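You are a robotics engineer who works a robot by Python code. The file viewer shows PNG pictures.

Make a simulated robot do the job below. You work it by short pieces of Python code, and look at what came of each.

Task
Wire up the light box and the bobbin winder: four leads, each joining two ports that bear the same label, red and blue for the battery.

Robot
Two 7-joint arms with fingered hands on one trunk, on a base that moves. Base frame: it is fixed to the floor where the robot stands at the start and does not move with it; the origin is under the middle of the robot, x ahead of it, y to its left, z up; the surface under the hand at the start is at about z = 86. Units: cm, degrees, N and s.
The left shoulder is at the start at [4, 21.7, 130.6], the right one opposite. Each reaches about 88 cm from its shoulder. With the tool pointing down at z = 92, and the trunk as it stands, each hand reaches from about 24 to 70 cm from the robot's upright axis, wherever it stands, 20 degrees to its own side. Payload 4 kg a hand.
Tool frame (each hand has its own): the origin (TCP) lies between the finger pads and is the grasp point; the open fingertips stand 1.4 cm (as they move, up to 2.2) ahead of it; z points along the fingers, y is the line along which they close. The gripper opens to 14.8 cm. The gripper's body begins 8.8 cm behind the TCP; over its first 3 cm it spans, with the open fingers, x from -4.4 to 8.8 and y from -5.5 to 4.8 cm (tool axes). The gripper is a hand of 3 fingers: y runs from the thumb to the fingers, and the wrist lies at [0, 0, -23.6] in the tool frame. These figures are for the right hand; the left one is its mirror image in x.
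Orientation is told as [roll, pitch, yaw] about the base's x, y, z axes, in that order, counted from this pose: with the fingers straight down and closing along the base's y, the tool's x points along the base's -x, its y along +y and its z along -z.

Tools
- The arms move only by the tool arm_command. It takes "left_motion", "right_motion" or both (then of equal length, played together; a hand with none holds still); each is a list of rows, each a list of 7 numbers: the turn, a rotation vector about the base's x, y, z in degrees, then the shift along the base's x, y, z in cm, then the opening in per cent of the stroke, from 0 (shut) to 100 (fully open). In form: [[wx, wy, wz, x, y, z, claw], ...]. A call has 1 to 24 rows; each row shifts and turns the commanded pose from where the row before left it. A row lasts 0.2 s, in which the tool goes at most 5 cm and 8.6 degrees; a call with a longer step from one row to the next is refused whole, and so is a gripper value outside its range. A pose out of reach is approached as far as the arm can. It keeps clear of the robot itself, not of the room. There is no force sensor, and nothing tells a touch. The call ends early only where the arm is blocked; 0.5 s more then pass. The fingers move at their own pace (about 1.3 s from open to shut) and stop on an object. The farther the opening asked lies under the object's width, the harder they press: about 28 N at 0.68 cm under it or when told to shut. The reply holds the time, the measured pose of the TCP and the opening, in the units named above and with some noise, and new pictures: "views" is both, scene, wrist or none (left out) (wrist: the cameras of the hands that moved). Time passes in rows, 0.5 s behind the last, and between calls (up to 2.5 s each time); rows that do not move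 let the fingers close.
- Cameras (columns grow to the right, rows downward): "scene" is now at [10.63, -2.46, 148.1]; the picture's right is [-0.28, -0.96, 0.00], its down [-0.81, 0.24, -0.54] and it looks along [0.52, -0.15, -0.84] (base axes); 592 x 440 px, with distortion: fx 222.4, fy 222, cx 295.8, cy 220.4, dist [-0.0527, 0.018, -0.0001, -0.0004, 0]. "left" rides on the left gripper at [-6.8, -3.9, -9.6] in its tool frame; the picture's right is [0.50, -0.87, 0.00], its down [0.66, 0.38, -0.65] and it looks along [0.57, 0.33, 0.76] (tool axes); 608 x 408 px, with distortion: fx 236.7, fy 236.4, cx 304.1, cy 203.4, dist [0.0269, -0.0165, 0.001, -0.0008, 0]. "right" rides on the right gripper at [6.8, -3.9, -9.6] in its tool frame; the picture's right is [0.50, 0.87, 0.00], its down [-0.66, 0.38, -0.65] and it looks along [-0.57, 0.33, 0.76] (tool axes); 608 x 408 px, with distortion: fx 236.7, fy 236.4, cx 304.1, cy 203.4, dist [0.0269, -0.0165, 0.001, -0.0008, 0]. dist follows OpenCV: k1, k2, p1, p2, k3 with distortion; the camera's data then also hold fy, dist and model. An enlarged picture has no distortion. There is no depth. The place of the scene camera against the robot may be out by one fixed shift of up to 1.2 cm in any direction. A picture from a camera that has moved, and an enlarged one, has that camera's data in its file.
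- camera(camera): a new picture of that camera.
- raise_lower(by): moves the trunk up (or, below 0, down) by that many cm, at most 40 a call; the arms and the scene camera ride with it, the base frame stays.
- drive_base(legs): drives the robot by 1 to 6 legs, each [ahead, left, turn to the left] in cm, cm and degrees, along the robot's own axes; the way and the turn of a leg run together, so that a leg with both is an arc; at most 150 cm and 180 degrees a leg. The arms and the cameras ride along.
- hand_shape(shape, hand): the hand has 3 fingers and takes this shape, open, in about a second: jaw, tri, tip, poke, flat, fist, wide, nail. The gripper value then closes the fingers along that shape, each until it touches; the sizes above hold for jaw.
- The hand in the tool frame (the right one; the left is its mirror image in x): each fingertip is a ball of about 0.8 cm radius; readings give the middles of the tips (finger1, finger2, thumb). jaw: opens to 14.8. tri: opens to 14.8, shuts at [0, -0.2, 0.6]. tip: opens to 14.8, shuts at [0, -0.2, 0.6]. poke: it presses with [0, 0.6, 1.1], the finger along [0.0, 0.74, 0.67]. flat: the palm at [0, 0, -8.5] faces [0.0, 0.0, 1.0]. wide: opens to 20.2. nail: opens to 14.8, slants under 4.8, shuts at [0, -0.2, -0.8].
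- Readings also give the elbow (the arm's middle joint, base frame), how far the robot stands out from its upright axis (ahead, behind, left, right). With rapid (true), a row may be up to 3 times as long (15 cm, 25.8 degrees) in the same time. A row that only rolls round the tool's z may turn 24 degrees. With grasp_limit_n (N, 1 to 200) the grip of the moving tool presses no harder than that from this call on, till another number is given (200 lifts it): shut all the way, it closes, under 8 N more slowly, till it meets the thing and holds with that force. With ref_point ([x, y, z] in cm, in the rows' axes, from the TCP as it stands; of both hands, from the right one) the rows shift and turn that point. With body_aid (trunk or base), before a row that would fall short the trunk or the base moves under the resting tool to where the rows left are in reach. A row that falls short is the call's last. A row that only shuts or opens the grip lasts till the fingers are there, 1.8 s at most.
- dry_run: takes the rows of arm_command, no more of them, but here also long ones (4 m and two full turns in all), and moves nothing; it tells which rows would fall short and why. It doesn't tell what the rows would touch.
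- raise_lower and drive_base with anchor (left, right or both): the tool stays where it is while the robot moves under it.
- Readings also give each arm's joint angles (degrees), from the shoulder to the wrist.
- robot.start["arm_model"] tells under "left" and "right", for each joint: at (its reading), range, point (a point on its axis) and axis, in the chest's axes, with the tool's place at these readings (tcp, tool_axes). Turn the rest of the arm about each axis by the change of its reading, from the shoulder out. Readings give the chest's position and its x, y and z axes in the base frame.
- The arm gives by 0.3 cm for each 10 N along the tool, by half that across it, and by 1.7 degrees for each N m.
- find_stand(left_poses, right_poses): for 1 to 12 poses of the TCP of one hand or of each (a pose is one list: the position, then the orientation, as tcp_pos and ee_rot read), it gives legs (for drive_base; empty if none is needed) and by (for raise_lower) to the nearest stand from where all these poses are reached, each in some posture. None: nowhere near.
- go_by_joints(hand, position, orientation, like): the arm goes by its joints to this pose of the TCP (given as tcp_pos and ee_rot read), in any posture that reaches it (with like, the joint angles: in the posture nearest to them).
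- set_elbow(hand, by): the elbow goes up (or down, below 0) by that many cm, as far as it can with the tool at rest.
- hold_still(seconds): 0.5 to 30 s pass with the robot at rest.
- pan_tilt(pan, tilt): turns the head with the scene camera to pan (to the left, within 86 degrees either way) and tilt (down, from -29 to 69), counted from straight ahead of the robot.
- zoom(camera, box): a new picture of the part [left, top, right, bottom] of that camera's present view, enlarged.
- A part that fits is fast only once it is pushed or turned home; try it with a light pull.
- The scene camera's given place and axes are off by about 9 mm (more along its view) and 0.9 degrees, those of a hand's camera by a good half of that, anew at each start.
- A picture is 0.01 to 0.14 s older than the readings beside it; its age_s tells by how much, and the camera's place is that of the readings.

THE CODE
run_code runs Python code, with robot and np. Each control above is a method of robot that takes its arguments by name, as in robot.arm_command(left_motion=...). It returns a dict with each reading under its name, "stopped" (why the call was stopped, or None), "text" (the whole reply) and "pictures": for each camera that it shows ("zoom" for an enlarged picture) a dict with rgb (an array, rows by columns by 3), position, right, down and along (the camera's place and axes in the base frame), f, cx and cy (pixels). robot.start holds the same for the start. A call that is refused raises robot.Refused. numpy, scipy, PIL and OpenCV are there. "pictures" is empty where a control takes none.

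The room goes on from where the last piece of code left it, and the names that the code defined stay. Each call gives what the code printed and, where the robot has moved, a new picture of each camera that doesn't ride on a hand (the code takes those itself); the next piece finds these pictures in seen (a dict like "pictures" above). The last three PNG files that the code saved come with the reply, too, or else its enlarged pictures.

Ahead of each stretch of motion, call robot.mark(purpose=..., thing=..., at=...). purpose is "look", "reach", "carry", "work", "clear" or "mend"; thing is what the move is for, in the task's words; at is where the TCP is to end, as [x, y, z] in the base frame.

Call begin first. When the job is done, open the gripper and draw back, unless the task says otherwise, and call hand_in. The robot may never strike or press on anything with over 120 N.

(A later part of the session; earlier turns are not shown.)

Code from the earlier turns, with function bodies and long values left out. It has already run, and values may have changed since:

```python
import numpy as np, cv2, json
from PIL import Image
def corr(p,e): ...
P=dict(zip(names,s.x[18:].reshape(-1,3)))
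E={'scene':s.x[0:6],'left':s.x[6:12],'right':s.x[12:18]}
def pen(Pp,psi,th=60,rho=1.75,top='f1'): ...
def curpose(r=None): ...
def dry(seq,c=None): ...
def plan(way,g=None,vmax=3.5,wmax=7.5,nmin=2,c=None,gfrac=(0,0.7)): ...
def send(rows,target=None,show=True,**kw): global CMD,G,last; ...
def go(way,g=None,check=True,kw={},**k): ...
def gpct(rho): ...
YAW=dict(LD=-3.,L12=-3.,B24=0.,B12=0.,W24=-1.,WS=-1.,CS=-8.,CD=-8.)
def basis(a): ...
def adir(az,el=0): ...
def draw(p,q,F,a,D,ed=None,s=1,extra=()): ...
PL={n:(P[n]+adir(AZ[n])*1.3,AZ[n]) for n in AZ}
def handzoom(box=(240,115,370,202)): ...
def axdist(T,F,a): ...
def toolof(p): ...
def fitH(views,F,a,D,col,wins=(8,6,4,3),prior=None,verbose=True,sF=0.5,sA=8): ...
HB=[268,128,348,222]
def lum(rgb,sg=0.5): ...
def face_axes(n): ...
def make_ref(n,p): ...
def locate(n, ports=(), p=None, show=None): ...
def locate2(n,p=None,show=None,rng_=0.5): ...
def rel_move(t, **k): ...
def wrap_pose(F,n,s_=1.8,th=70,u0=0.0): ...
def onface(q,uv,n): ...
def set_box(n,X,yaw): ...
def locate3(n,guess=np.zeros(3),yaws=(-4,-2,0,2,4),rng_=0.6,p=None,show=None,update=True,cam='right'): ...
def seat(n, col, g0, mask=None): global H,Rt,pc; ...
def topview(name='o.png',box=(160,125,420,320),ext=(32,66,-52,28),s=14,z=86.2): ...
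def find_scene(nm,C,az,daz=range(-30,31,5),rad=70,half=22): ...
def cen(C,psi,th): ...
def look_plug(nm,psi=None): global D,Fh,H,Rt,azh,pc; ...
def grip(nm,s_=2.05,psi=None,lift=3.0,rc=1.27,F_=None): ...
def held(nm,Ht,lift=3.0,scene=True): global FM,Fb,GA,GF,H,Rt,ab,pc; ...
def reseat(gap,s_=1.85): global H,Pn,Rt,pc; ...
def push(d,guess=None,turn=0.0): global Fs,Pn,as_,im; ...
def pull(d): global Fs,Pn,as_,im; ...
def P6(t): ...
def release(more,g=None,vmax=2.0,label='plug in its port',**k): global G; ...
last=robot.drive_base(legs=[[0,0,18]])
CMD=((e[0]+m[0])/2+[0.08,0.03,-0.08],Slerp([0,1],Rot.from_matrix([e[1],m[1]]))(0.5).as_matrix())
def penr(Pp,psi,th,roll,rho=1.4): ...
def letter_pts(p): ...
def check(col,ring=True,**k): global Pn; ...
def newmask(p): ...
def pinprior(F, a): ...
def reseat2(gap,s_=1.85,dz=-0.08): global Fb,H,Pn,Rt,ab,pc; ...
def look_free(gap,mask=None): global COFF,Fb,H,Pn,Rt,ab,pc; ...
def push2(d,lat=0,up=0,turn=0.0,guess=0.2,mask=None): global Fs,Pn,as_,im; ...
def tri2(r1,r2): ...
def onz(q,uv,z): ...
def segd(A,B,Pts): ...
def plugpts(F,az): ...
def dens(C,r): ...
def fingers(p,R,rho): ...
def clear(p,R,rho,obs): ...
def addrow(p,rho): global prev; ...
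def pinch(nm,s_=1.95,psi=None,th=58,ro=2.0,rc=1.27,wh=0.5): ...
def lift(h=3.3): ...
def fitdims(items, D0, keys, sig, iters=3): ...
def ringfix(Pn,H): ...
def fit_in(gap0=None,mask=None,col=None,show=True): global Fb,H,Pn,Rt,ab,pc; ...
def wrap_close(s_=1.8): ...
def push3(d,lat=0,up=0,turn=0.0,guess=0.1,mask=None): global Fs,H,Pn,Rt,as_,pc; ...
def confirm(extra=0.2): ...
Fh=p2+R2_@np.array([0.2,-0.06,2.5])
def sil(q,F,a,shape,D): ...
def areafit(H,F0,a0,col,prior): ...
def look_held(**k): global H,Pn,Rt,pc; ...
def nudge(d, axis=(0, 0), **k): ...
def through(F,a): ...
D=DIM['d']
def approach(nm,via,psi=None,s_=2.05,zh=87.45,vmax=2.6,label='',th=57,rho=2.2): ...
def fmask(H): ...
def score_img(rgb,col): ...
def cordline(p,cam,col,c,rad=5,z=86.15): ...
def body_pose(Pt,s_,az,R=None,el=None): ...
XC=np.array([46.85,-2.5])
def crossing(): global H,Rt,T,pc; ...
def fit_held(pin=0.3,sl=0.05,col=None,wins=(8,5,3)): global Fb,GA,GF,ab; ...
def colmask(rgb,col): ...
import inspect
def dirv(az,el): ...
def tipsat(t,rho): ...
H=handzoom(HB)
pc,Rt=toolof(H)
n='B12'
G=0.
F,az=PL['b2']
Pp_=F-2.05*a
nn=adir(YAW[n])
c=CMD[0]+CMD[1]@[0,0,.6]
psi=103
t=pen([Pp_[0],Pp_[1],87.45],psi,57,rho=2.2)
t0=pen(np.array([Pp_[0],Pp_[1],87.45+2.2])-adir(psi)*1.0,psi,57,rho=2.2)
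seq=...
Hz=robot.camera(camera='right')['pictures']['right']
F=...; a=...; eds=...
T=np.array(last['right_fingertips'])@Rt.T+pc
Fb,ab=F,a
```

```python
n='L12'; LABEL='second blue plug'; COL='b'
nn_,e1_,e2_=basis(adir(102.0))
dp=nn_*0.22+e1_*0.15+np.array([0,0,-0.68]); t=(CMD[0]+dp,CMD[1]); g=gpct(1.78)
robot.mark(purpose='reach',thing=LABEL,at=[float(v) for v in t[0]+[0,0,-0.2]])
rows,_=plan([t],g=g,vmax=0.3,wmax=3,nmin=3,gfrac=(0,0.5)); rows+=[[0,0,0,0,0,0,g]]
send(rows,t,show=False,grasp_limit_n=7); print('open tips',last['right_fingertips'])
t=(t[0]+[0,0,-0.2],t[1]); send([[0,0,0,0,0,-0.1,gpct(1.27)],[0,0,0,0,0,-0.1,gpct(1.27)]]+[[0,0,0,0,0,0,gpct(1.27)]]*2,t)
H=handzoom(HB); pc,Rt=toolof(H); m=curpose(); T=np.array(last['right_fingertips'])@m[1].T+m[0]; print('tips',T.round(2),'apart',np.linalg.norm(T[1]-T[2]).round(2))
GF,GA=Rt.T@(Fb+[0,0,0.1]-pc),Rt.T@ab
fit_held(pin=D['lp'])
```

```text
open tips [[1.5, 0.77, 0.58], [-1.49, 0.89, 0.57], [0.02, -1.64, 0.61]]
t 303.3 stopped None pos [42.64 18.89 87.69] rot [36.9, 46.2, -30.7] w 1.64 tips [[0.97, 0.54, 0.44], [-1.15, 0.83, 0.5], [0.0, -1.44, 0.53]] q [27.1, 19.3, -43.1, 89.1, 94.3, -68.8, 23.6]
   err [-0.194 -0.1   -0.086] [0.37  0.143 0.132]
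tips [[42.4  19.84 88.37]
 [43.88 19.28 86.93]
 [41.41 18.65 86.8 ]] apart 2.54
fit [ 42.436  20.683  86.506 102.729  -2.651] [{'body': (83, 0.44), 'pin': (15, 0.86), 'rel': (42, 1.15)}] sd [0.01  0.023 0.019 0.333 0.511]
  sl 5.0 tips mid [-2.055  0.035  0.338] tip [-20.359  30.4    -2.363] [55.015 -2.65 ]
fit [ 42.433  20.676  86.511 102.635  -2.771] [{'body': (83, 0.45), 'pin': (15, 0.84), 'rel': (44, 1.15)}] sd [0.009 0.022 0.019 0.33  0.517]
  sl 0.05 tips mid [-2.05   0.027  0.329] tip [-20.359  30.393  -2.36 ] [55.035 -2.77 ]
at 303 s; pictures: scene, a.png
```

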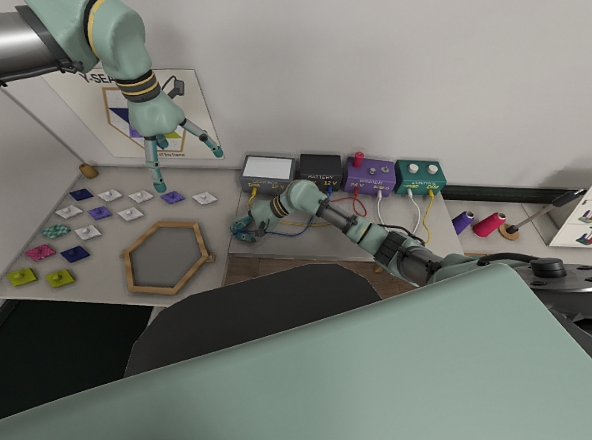

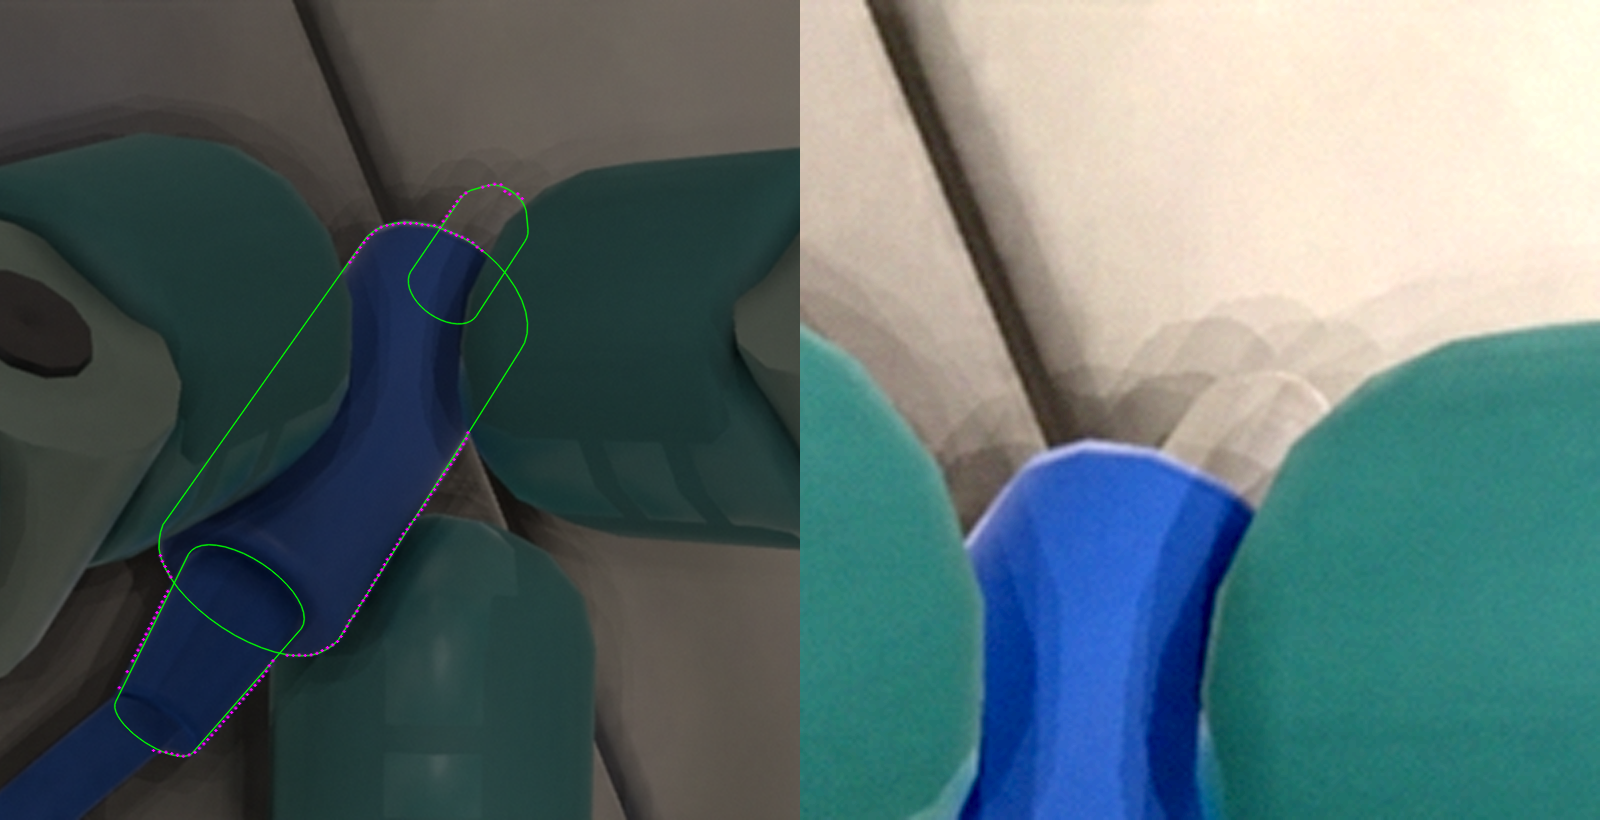

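```python
robot.mark(purpose='carry',thing=LABEL,at=[float(v) for v in CMD[0]+[0,0,3.3]])
t=(CMD[0]+[0,0,0.09],CMD[1]); send([[0,0,0,0,0,0.03,G]]*3,t)
H=handzoom(HB); pc,Rt=toolof(H); m=curpose(); T=np.array(last['right_fingertips'])@m[1].T+m[0]; print('tips',T.round(2),'apart',np.linalg.norm(T[1]-T[2]).round(2))
fit_held(pin=D['lp'])
```

```text
t 304.5 stopped None pos [42.66 18.92 87.71] rot [36.7, 46.1, -30.8] w 1.52 tips [[0.91, 0.52, 0.33], [-1.15, 0.83, 0.5], [0.0, -1.44, 0.53]] q [27.2, 19.3, -43.2, 89.2, 94.2, -68.8, 23.9]
   err [-0.174 -0.07  -0.156] [0.2   0.129 0.176]
tips [[42.46 19.75 88.4 ]
 [43.9  19.3  86.95]
 [41.44 18.67 86.82]] apart 2.54
fit [ 42.442  20.718  86.511 102.336  -2.899] [{'body': (74, 0.5), 'pin': (15, 0.85), 'rel': (39, 1.1)}] sd [0.011 0.027 0.022 0.389 0.604]
  sl 5.0 tips mid [-2.06   0.004  0.345] tip [-20.349  30.436  -2.362] [55.11  -2.898]
fit [ 42.442  20.719  86.51  102.377  -2.849] [{'body': (74, 0.5), 'pin': (16, 0.87), 'rel': (39, 1.1)}] sd [0.01  0.023 0.019 0.341 0.533]
  sl 0.05 tips mid [-2.06   0.005  0.348] tip [-20.349  30.438  -2.362] [55.102 -2.848]
at 305 s; pictures: scene, a.png
```

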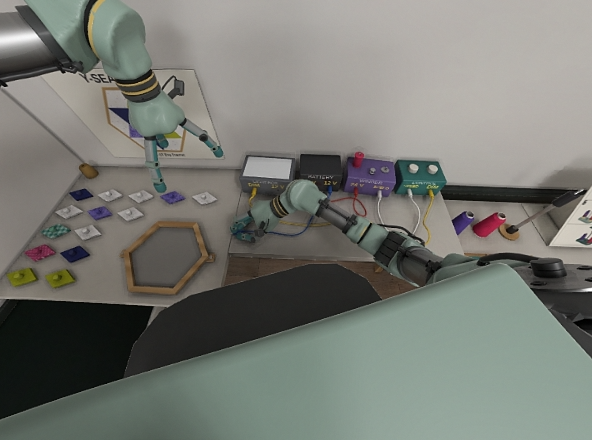

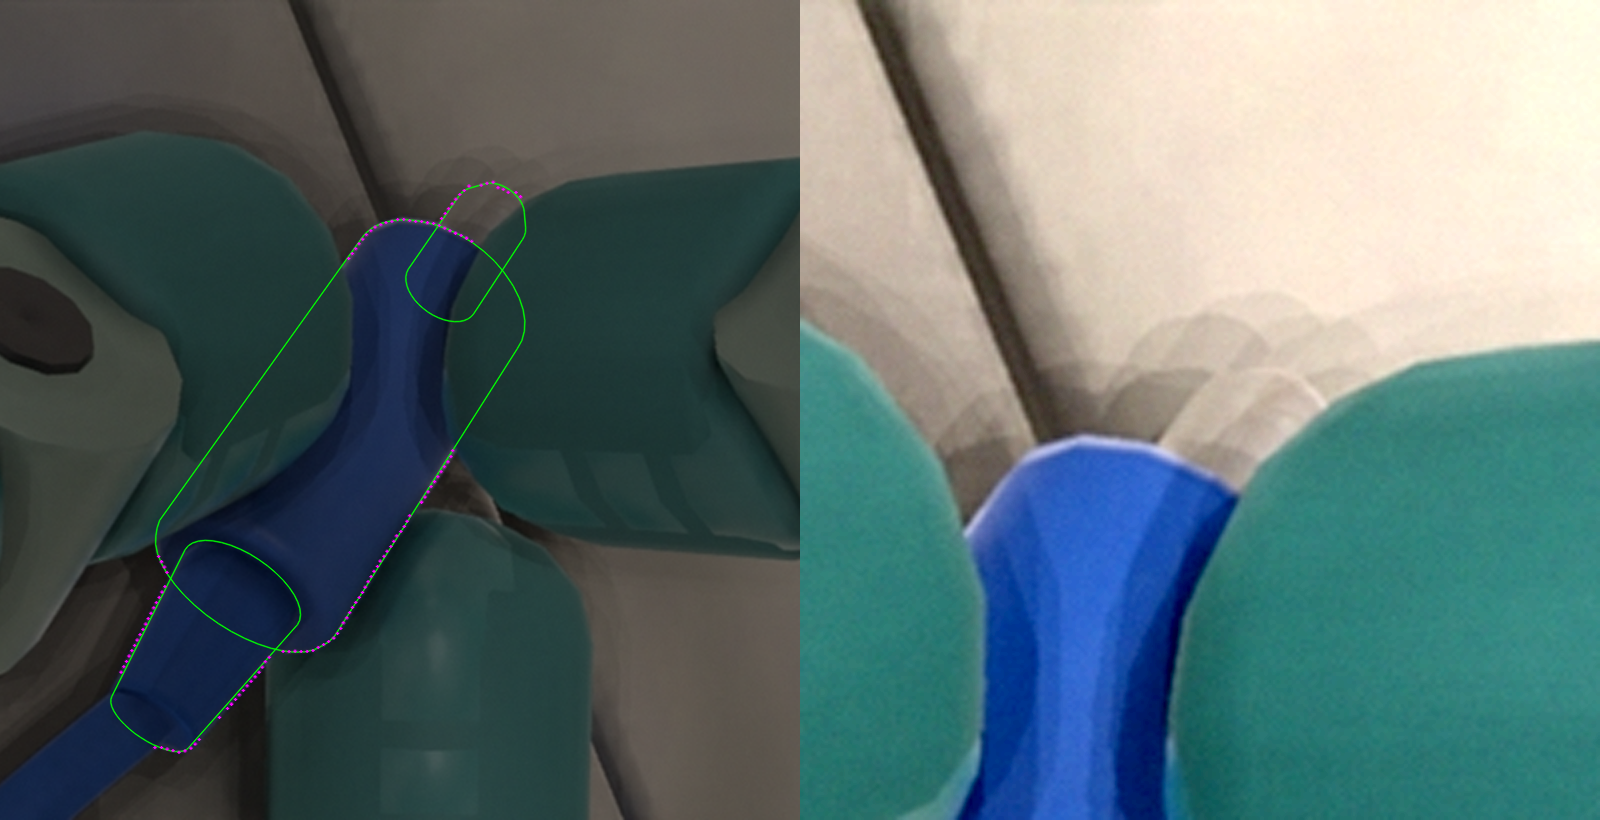

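```python
t=(CMD[0]+[0,0,2.0],CMD[1]); send([[0,0,0,0,0,d,G] for d in (0.05,0.1,0.2,0.45,0.7,0.5)],t)
H=handzoom(HB); pc,Rt=toolof(H); m=curpose(); T=np.array(last['right_fingertips'])@m[1].T+m[0]; print('tips',T.round(2),'apart',np.linalg.norm(T[1]-T[2]).round(2))
fit_held(pin=D['lp'])
```

```text
t 306.4 stopped None pos [42.7  18.97 89.78] rot [36.9, 46.1, -30.7] w 1.17 tips [[0.68, 0.38, 0.31], [-1.05, 0.7, 0.57], [0.0, -1.38, 0.57]] q [28.5, 20.3, -43.8, 92.6, 94.0, -69.7, 28.2]
   err [-0.134 -0.02  -0.086] [0.319 0.058 0.132]
tips [[42.53 19.64 90.26]
 [43.76 19.39 89.  ]
 [41.52 18.79 88.89]] apart 2.33
fit [ 42.473  20.751  88.475 101.965  -2.449] [{'body': (57, 0.5), 'pin': (11, 0.61), 'rel': (42, 0.72)}] sd [0.009 0.022 0.023 0.282 0.353]
  sl 5.0 tips mid [-2.07   0.035  0.376] tip [-20.314  30.474  -0.39 ] [55.229 -2.448]
fit [ 42.471  20.744  88.484 101.871  -2.48 ] [{'body': (58, 0.5), 'pin': (12, 0.71), 'rel': (40, 0.72)}] sd [0.009 0.02  0.021 0.27  0.342]
  sl 0.05 tips mid [-2.064  0.028  0.367] tip [-20.314  30.467  -0.382] [55.253 -2.479]
at 306 s; pictures: scene, a.png
```

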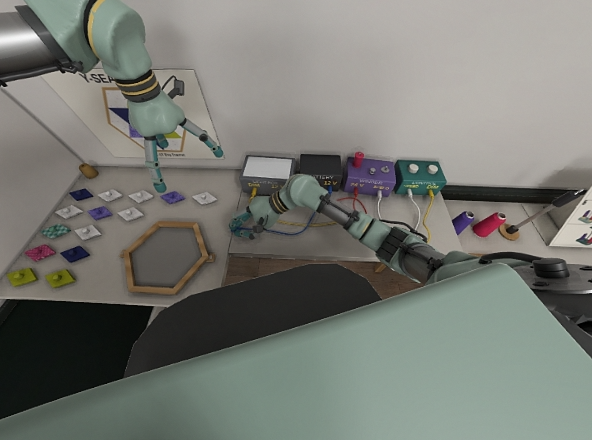

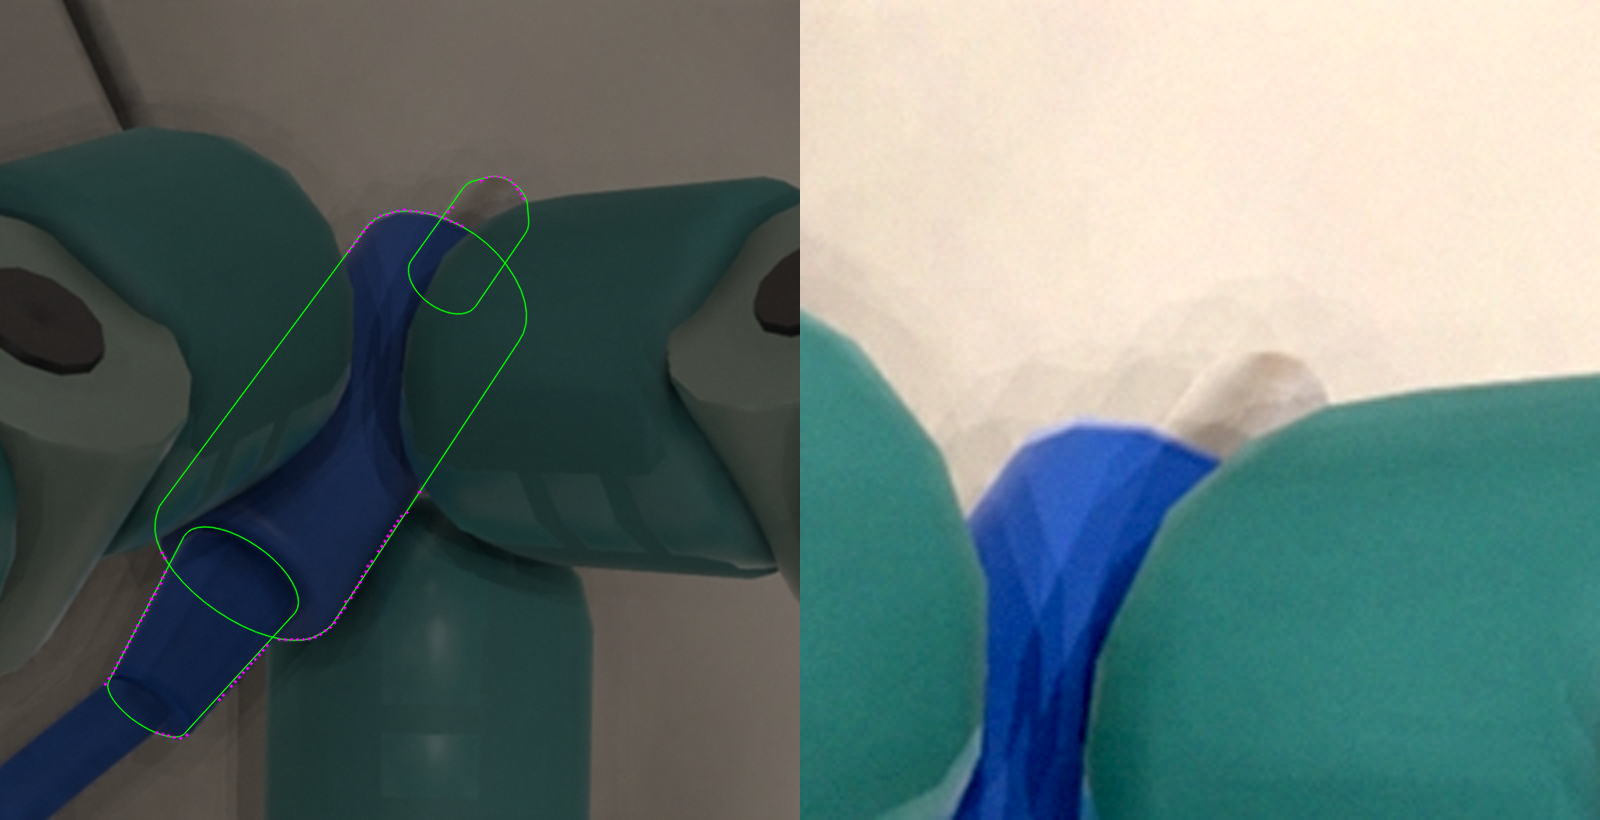

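```python
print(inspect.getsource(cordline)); print(XC)
XC=np.array([48.3,9.0,86.15])
way=[body_pose([43.5,16.0,90.0],2.25,85),body_pose([45.0,10.5,90.0],2.25,50),body_pose([47.6,8.8,88.6],2.25,30),body_pose([48.3,9.0,87.5],2.25,28)]
robot.mark(purpose='carry',thing='second blue plug toward the light box, over the yellow cord for a deeper hold',at=[float(v) for v in way[-1][0]])
r=go(way,vmax=1.5,wmax=6.0)
if r is not None:
    Pn=P[n]; crossing(); topview('c.png')
```

```text
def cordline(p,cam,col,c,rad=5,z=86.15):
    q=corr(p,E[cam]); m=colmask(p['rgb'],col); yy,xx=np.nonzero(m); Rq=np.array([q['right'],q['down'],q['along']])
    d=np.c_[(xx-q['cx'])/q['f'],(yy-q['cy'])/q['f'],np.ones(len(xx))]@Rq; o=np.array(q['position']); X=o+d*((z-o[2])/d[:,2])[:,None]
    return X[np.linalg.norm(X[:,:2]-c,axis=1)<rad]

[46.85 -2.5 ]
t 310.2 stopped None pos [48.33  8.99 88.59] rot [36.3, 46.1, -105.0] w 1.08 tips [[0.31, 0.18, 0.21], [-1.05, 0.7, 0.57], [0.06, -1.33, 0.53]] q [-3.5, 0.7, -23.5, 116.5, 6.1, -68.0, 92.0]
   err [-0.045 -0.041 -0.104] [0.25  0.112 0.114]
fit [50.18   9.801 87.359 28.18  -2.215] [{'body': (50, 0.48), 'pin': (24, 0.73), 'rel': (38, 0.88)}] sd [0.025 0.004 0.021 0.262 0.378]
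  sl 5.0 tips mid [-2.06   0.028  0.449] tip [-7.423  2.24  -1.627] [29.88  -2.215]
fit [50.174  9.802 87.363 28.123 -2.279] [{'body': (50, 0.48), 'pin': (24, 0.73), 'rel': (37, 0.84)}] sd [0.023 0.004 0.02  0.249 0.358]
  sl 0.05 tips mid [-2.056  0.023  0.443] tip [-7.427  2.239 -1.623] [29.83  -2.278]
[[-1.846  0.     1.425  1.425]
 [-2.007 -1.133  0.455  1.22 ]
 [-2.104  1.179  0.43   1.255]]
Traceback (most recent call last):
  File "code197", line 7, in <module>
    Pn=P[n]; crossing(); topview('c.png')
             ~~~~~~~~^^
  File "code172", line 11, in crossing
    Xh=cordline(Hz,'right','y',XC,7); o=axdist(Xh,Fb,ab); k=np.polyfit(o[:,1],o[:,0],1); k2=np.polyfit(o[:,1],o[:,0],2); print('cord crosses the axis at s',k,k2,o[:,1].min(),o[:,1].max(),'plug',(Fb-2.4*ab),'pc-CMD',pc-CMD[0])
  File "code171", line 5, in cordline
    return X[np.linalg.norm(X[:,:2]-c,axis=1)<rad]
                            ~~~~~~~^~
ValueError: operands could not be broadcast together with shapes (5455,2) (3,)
at 310 s; pictures: scene, a.png, b.png
```

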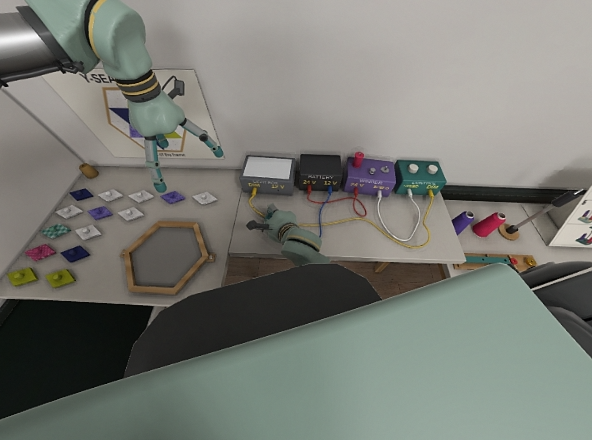

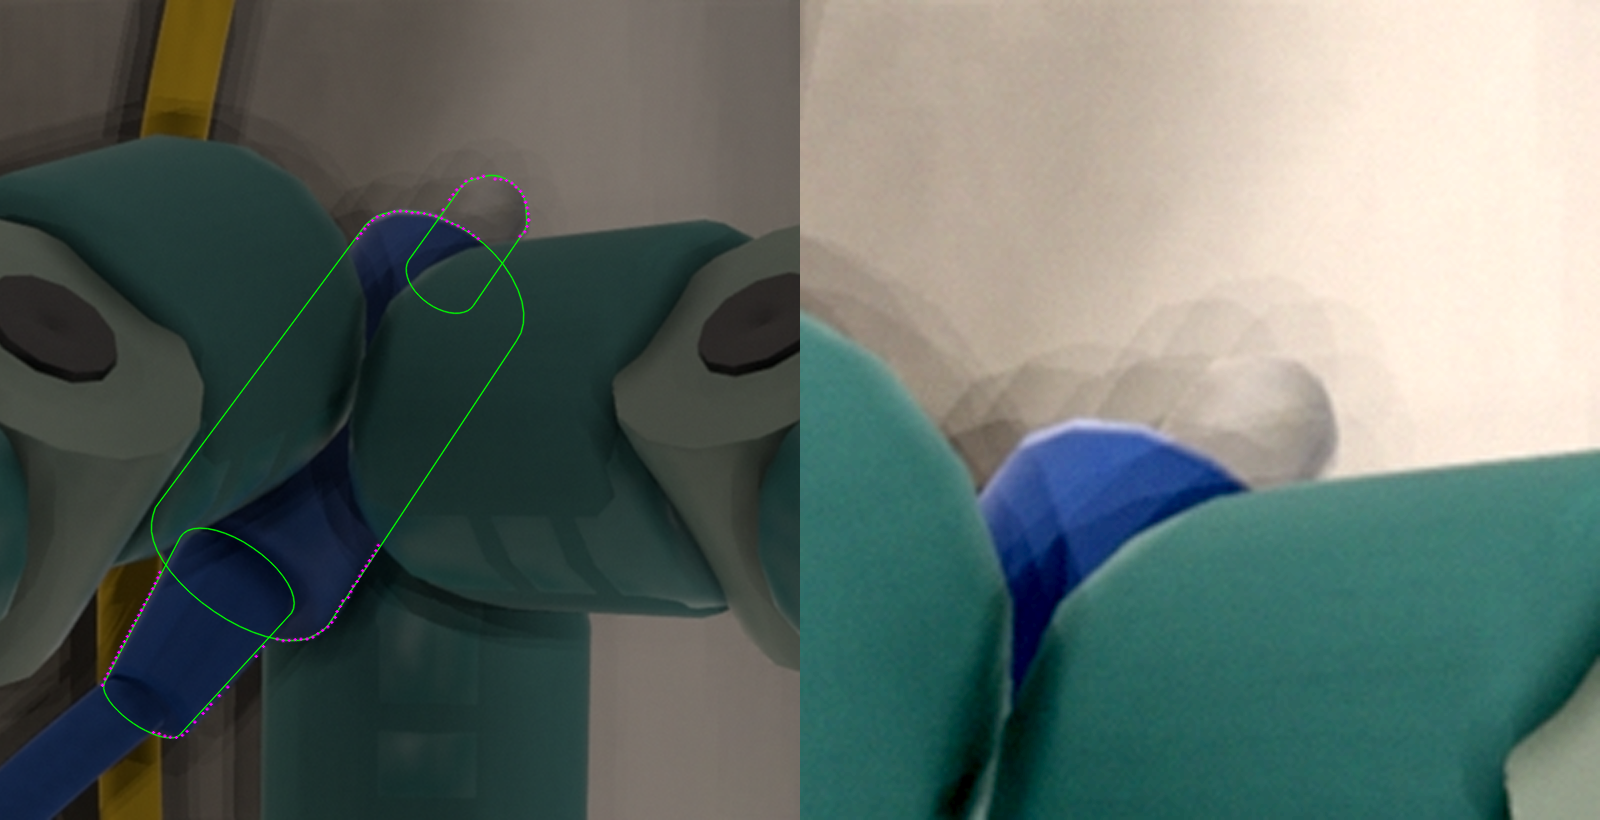

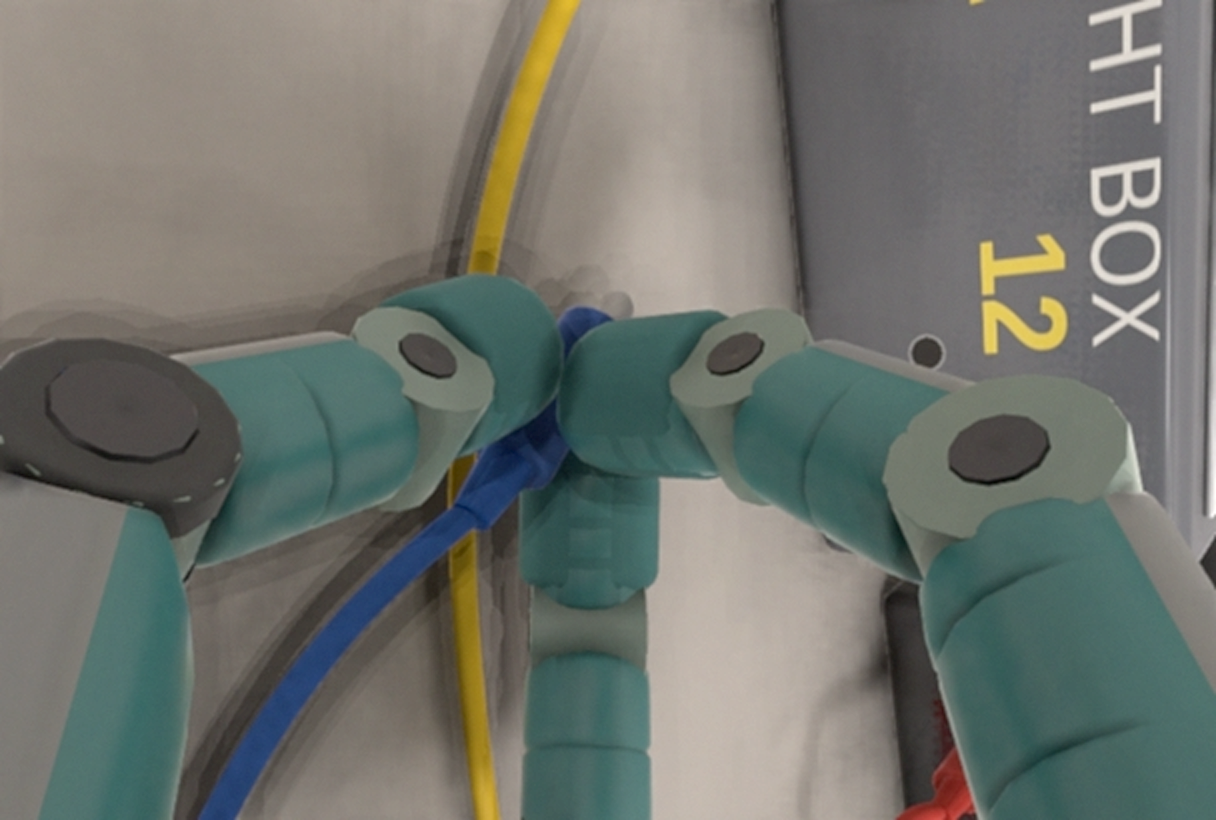

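```python
XC=np.array([48.3,9.0]); crossing(); topview('c.png'); print(last['right_fingertips'],last['right_grip_width'])
```

```text
fit [50.184  9.8   87.356 28.167 -2.225] [{'body': (49, 0.44), 'pin': (24, 0.74), 'rel': (38, 0.9)}] sd [0.025 0.004 0.021 0.262 0.377]
  sl 5.0 tips mid [-2.063  0.031  0.452] tip [-7.418  2.239 -1.63 ] [29.869 -2.225]
fit [50.18   9.801 87.359 28.118 -2.276] [{'body': (49, 0.45), 'pin': (24, 0.74), 'rel': (38, 0.87)}] sd [0.023 0.004 0.02  0.25  0.359]
  sl 0.05 tips mid [-2.06   0.027  0.446] tip [-7.422  2.238 -1.627] [29.826 -2.275]
[[-1.851  0.003  1.428  1.428]
 [-2.011 -1.129  0.459  1.219]
 [-2.109  1.183  0.434  1.26 ]]
cord crosses the axis at s [ 1.22  -1.368] [ 0.107  1.273 -2.157] -4.831189961260581 3.665632510767722 plug [48.065  8.671 87.455] pc-CMD [-0.106 -0.253 -0.013]
[[0.31, 0.18, 0.21], [-1.05, 0.7, 0.57], [0.06, -1.33, 0.53]] 1.08
at 310 s; pictures: a.png, b.png, c.png
```

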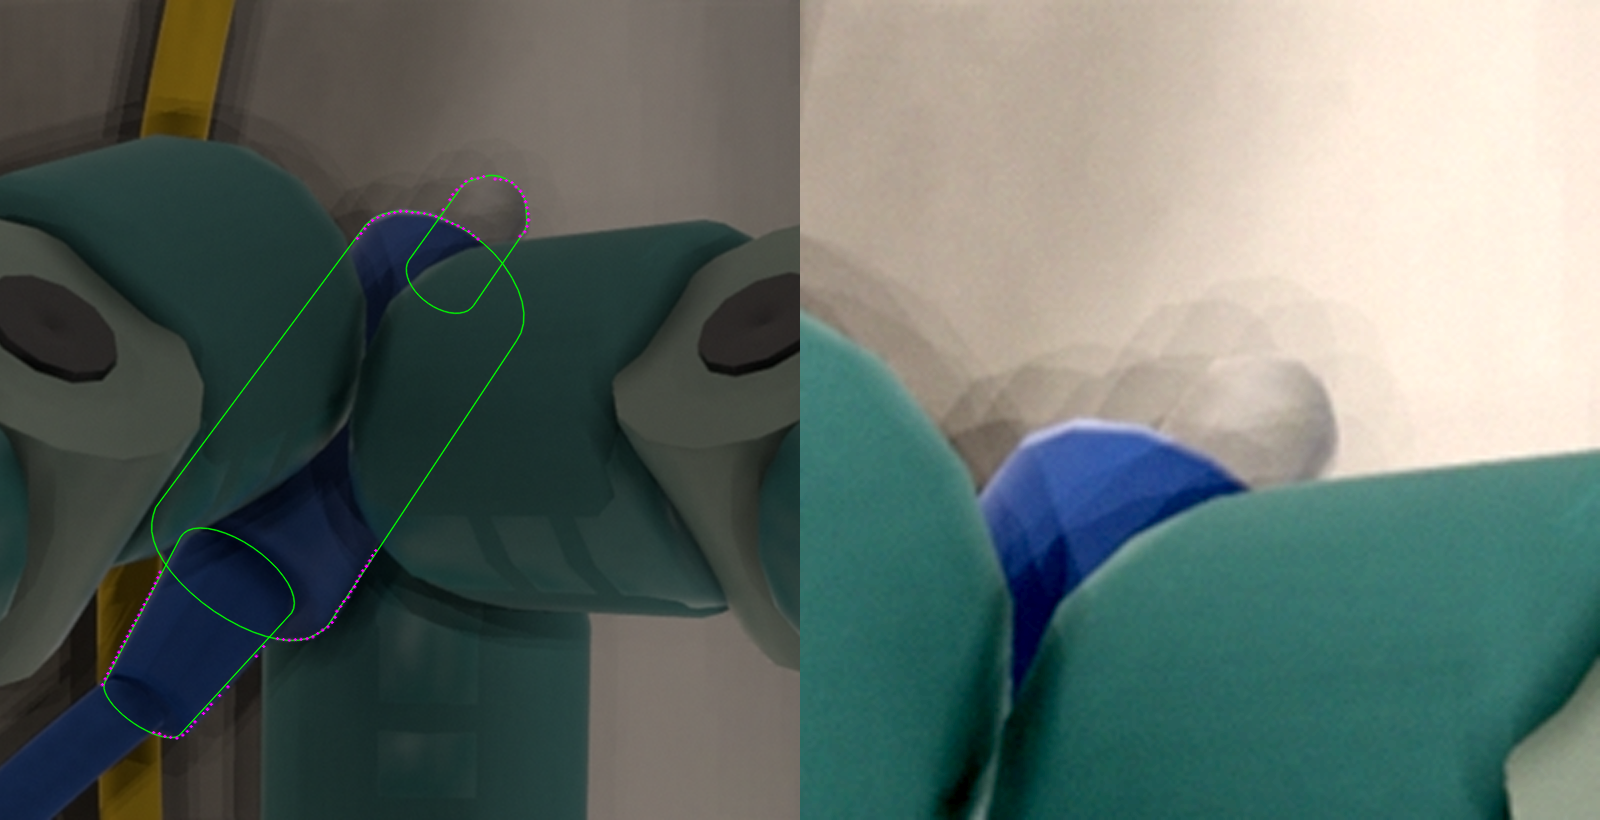

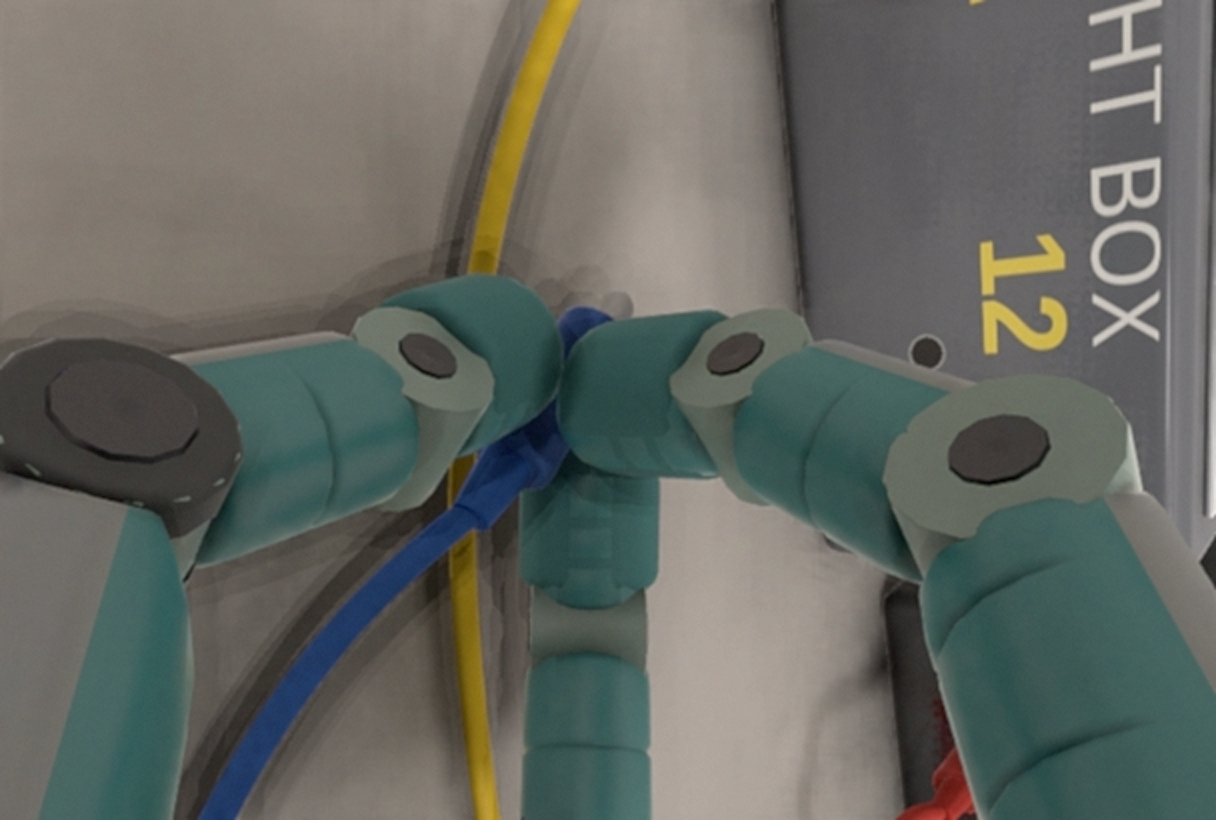

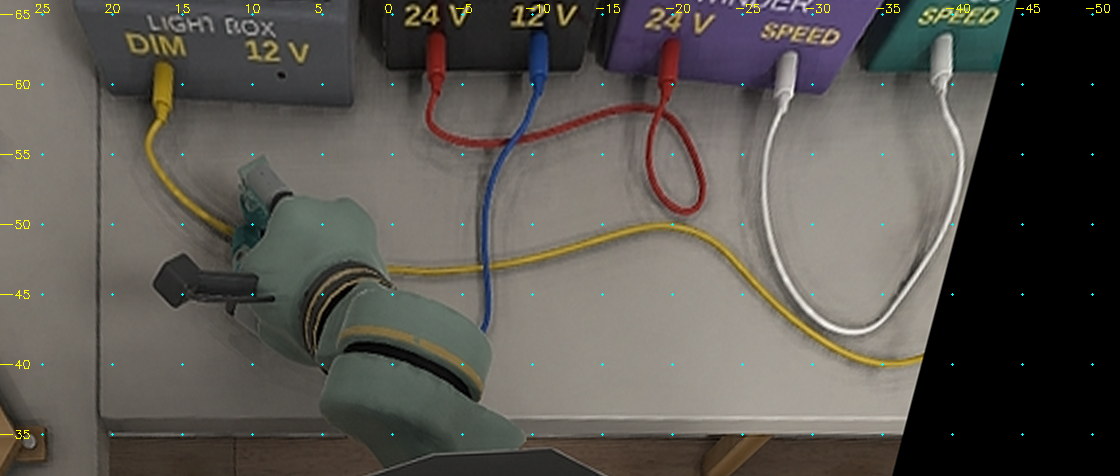

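```python
dp=adir(28)*0.1+[0,0,-0.53]; t=(CMD[0]+dp,CMD[1])
robot.mark(purpose='mend',thing='second blue plug: deeper hold',at=[float(v) for v in t[0]+[0,0,-0.6]])
rows=[[0,0,0,*[float(v) for v in dp*f],G] for f in (0.45,0.35,0.2)]+[[0,0,0,0,0,0,G]]+[[0,0,0,0,0,0,gpct(1.7)]]*2
send(rows,t,show=False)
H=handzoom(HB); pc,Rt=toolof(H); H['fm']=fmask(H); print(np.array(last['right_fingertips']))
Hz=robot.zoom(camera='right',box=[190,70,440,290])['pictures']['zoom']; Image.fromarray(np.clip((cv2.resize(Hz['rgb'],None,fx=2,fy=2,interpolation=cv2.INTER_CUBIC)/170.)**0.8*255,0,255).astype(np.uint8)).save('b.png')
F1,a1=areafit(H,np.array([Fb[0]+0.1,Fb[1],86.55]),dirv(24,-9),COL,lambda F,a:np.array([(F[2]-86.54)/0.1]))
F,a,eds=fitH([(H,'right')],F1,a1,D,COL,wins=(8,5,3),sF=0.3,sA=6,prior=lambda F,a:np.ones(4)*(F[2]-86.54)/0.3)
print(F,a,np.degrees(np.arcsin(a[2])),F-2.05*a,'pc-CMD',pc-CMD[0]); Fb,ab=F,a
T=np.array(last['right_fingertips'])@Rt.T+pc; print(axdist(T,F,a))
Image.fromarray(draw(H,corr(H,E['right']),F,a,D,eds[0],2)).save('a.png')
Xh=cordline(Hz,'right','y',XC,7); o=axdist(Xh,Fb,ab); print(np.polyfit(o[:,1],o[:,0],2))
```

```text
[[ 1.36  0.74  0.51]
 [-1.4   0.92  0.57]
 [-0.06 -1.69  0.59]]
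fit [50.253 10.627 86.715 45.458 -3.886] [{'body': (129, 0.27), 'pin': (28, 0.81), 'rel': (35, 0.89)}] sd [0.014 0.003 0.014 0.261 0.268]
[50.253 10.627 86.715] [ 0.7    0.711 -0.068] -3.885585007305554 [48.818  9.169 86.854] pc-CMD [ 0.047 -0.108 -0.026]
[[-1.316 -0.249  2.335  2.348]
 [-2.804 -1.368  0.289  1.398]
 [-2.032  1.461  0.216  1.477]]
[ 0.409  2.569 -2.736]
at 312 s; pictures: scene, b.png, a.png
```

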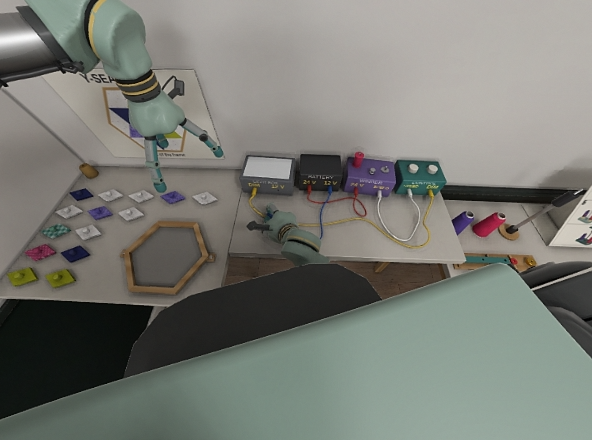

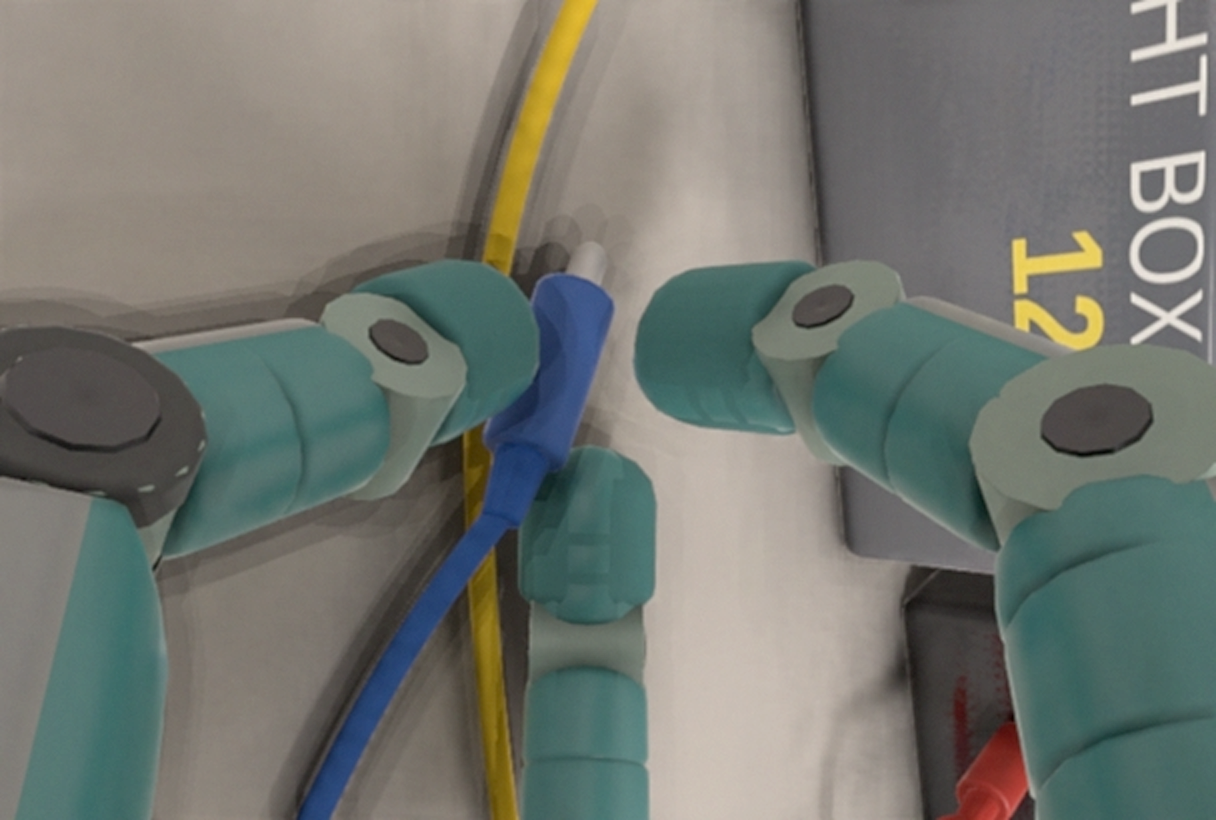

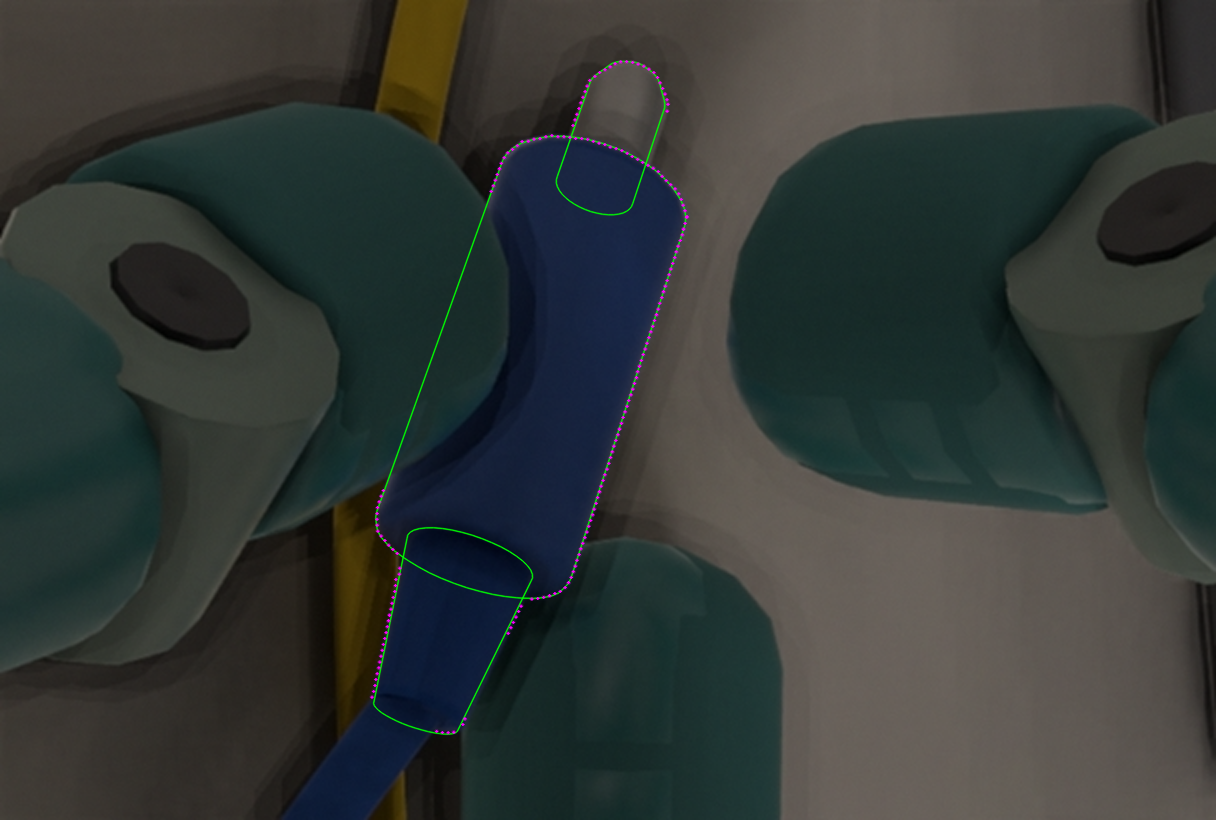

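```python
kx=np.polyfit(Xh[:,1],Xh[:,0],3); yy=np.linspace(4,14,300); Cc=np.c_[np.polyval(kx,yy),yy,np.full(300,86.15)]
print('now',[np.linalg.norm(Cc-p,axis=1).min().round(2) for p in T], T.round(2))
print('cord rel plug',axdist(Cc[90:230:14],Fb,ab)[:,:3].round(2).tolist())
for psi in (33,38,45):
  for s_ in (1.9,2.05,2.2):
    Pq=Fb-s_*ab; t=pen([Pq[0],Pq[1],86.95],psi,56,rho=1.33)
    print(psi,s_,[[float(np.linalg.norm(Cc-p,axis=1).min().round(2)) for p in tipsat(t,r)[1:]] for r in (1.55,1.33)], axdist(tipsat(t,1.33),Fb,ab)[1:,:3].round(2).tolist())
```

```text
now [np.float64(3.15), np.float64(1.7), np.float64(1.27)] [[49.62  9.63 89.13]
 [49.28  7.69 87.19]
 [47.8  10.22 87.07]]
cord rel plug [[-4.3, -0.74, -0.86], [-3.89, -0.49, -0.83], [-3.47, -0.24, -0.8], [-3.05, -0.01, -0.77], [-2.61, 0.21, -0.74], [-2.16, 0.42, -0.71], [-1.7, 0.62, -0.68], [-1.22, 0.8, -0.65], [-0.73, 0.97, -0.62], [-0.22, 1.12, -0.58]]
33 1.9 [[1.69, 0.95], [1.63, 0.91]] [[-2.16, -1.12, 0.09], [-1.66, 1.12, 0.12]]
33 2.05 [[1.63, 0.98], [1.58, 0.94]] [[-2.3, -1.12, 0.08], [-1.81, 1.12, 0.11]]
33 2.2 [[1.56, 1.02], [1.52, 0.97]] [[-2.45, -1.12, 0.07], [-1.96, 1.12, 0.1]]
38 1.9 [[1.76, 0.99], [1.69, 0.94]] [[-2.06, -1.14, 0.1], [-1.76, 1.14, 0.12]]
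38 2.05 [[1.7, 1.02], [1.63, 0.97]] [[-2.21, -1.14, 0.09], [-1.91, 1.14, 0.11]]
38 2.2 [[1.63, 1.06], [1.57, 1.0]] [[-2.36, -1.14, 0.08], [-2.06, 1.14, 0.1]]
45 1.9 [[1.84, 1.03], [1.75, 0.97]] [[-1.92, -1.15, 0.11], [-1.9, 1.15, 0.11]]
45 2.05 [[1.78, 1.07], [1.69, 1.0]] [[-2.07, -1.15, 0.1], [-2.05, 1.15, 0.1]]
45 2.2 [[1.72, 1.11], [1.63, 1.04]] [[-2.22, -1.15, 0.09], [-2.2, 1.15, 0.09]]
at 312 s; pictures: none, as the robot has not moved
```

```python
Pq=Fb-2.08*ab
t=pen([Pq[0],Pq[1],86.93],39,56,rho=1.6); t=(t[0]+(CMD[0]-pc),t[1]); print(t[0]-CMD[0])
g=gpct(1.7)
rows,_=plan([t],g=g,vmax=0.25,wmax=3,nmin=3,gfrac=(-1,0))
send(rows,t,show=False,grasp_limit_n=7); print('open tips',last['right_fingertips'])
t=(t[0]+[0,0,-0.15],t[1]); send([[0,0,0,0,0,-0.08,gpct(1.27)],[0,0,0,0,0,-0.07,gpct(1.27)]]+[[0,0,0,0,0,0,gpct(1.27)]]*2,t)
H=handzoom(HB); pc,Rt=toolof(H); m=curpose(); T=np.array(last['right_fingertips'])@m[1].T+m[0]; print('tips',T.round(2),'apart',np.linalg.norm(T[1]-T[2]).round(2))
GF,GA=Rt.T@(Fb-pc),Rt.T@dirv(42,-4)
crossing()
```

```text
[ 0.248  0.146 -0.21 ]
open tips [[1.4, 0.79, 0.62], [-1.56, 0.84, 0.58], [-0.06, -1.69, 0.59]]
t 315.5 stopped None pos [48.6   9.04 87.77] rot [36.6, 45.9, -95.0] w 1.45 tips [[0.58, 0.42, 0.28], [-1.11, 0.79, 0.5], [0.01, -1.38, 0.57]] q [-0.4, 9.3, -25.6, 114.8, 17.7, -63.9, 86.6]
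   err [-0.111 -0.184 -0.034] [ 0.01  -0.037  0.048]
tips [[49.14  9.38 88.2 ]
 [49.46  8.14 87.02]
 [47.92 10.03 86.89]] apart 2.44
fit [50.194 10.425 86.656 46.662 -4.95 ] [{'body': (68, 0.31), 'pin': (29, 0.96), 'rel': (34, 0.8)}] sd [0.018 0.003 0.015 0.232 0.293]
  sl 5.0 tips mid [-2.149  0.022  0.12 ] tip [-7.642  3.089 -2.375] [43.69  -4.944]
fit [50.194 10.424 86.656 46.64  -4.957] [{'body': (68, 0.31), 'pin': (28, 0.93), 'rel': (33, 0.75)}] sd [0.017 0.003 0.015 0.224 0.282]
  sl 0.05 tips mid [-2.149  0.021  0.12 ] tip [-7.642  3.089 -2.375] [43.676 -4.951]
[[-1.734 -0.102  1.41   1.414]
 [-2.315 -1.187  0.176  1.2  ]
 [-1.982  1.23   0.064  1.232]]
cord crosses the axis at s [ 2.712 -1.851] [ 0.558  2.871 -2.86 ] -2.5585185392521432 1.7903900222743268 plug [48.552  8.686 86.863] pc-CMD [-0.082 -0.376 -0.027]
at 316 s; pictures: scene, a.png, b.png
```

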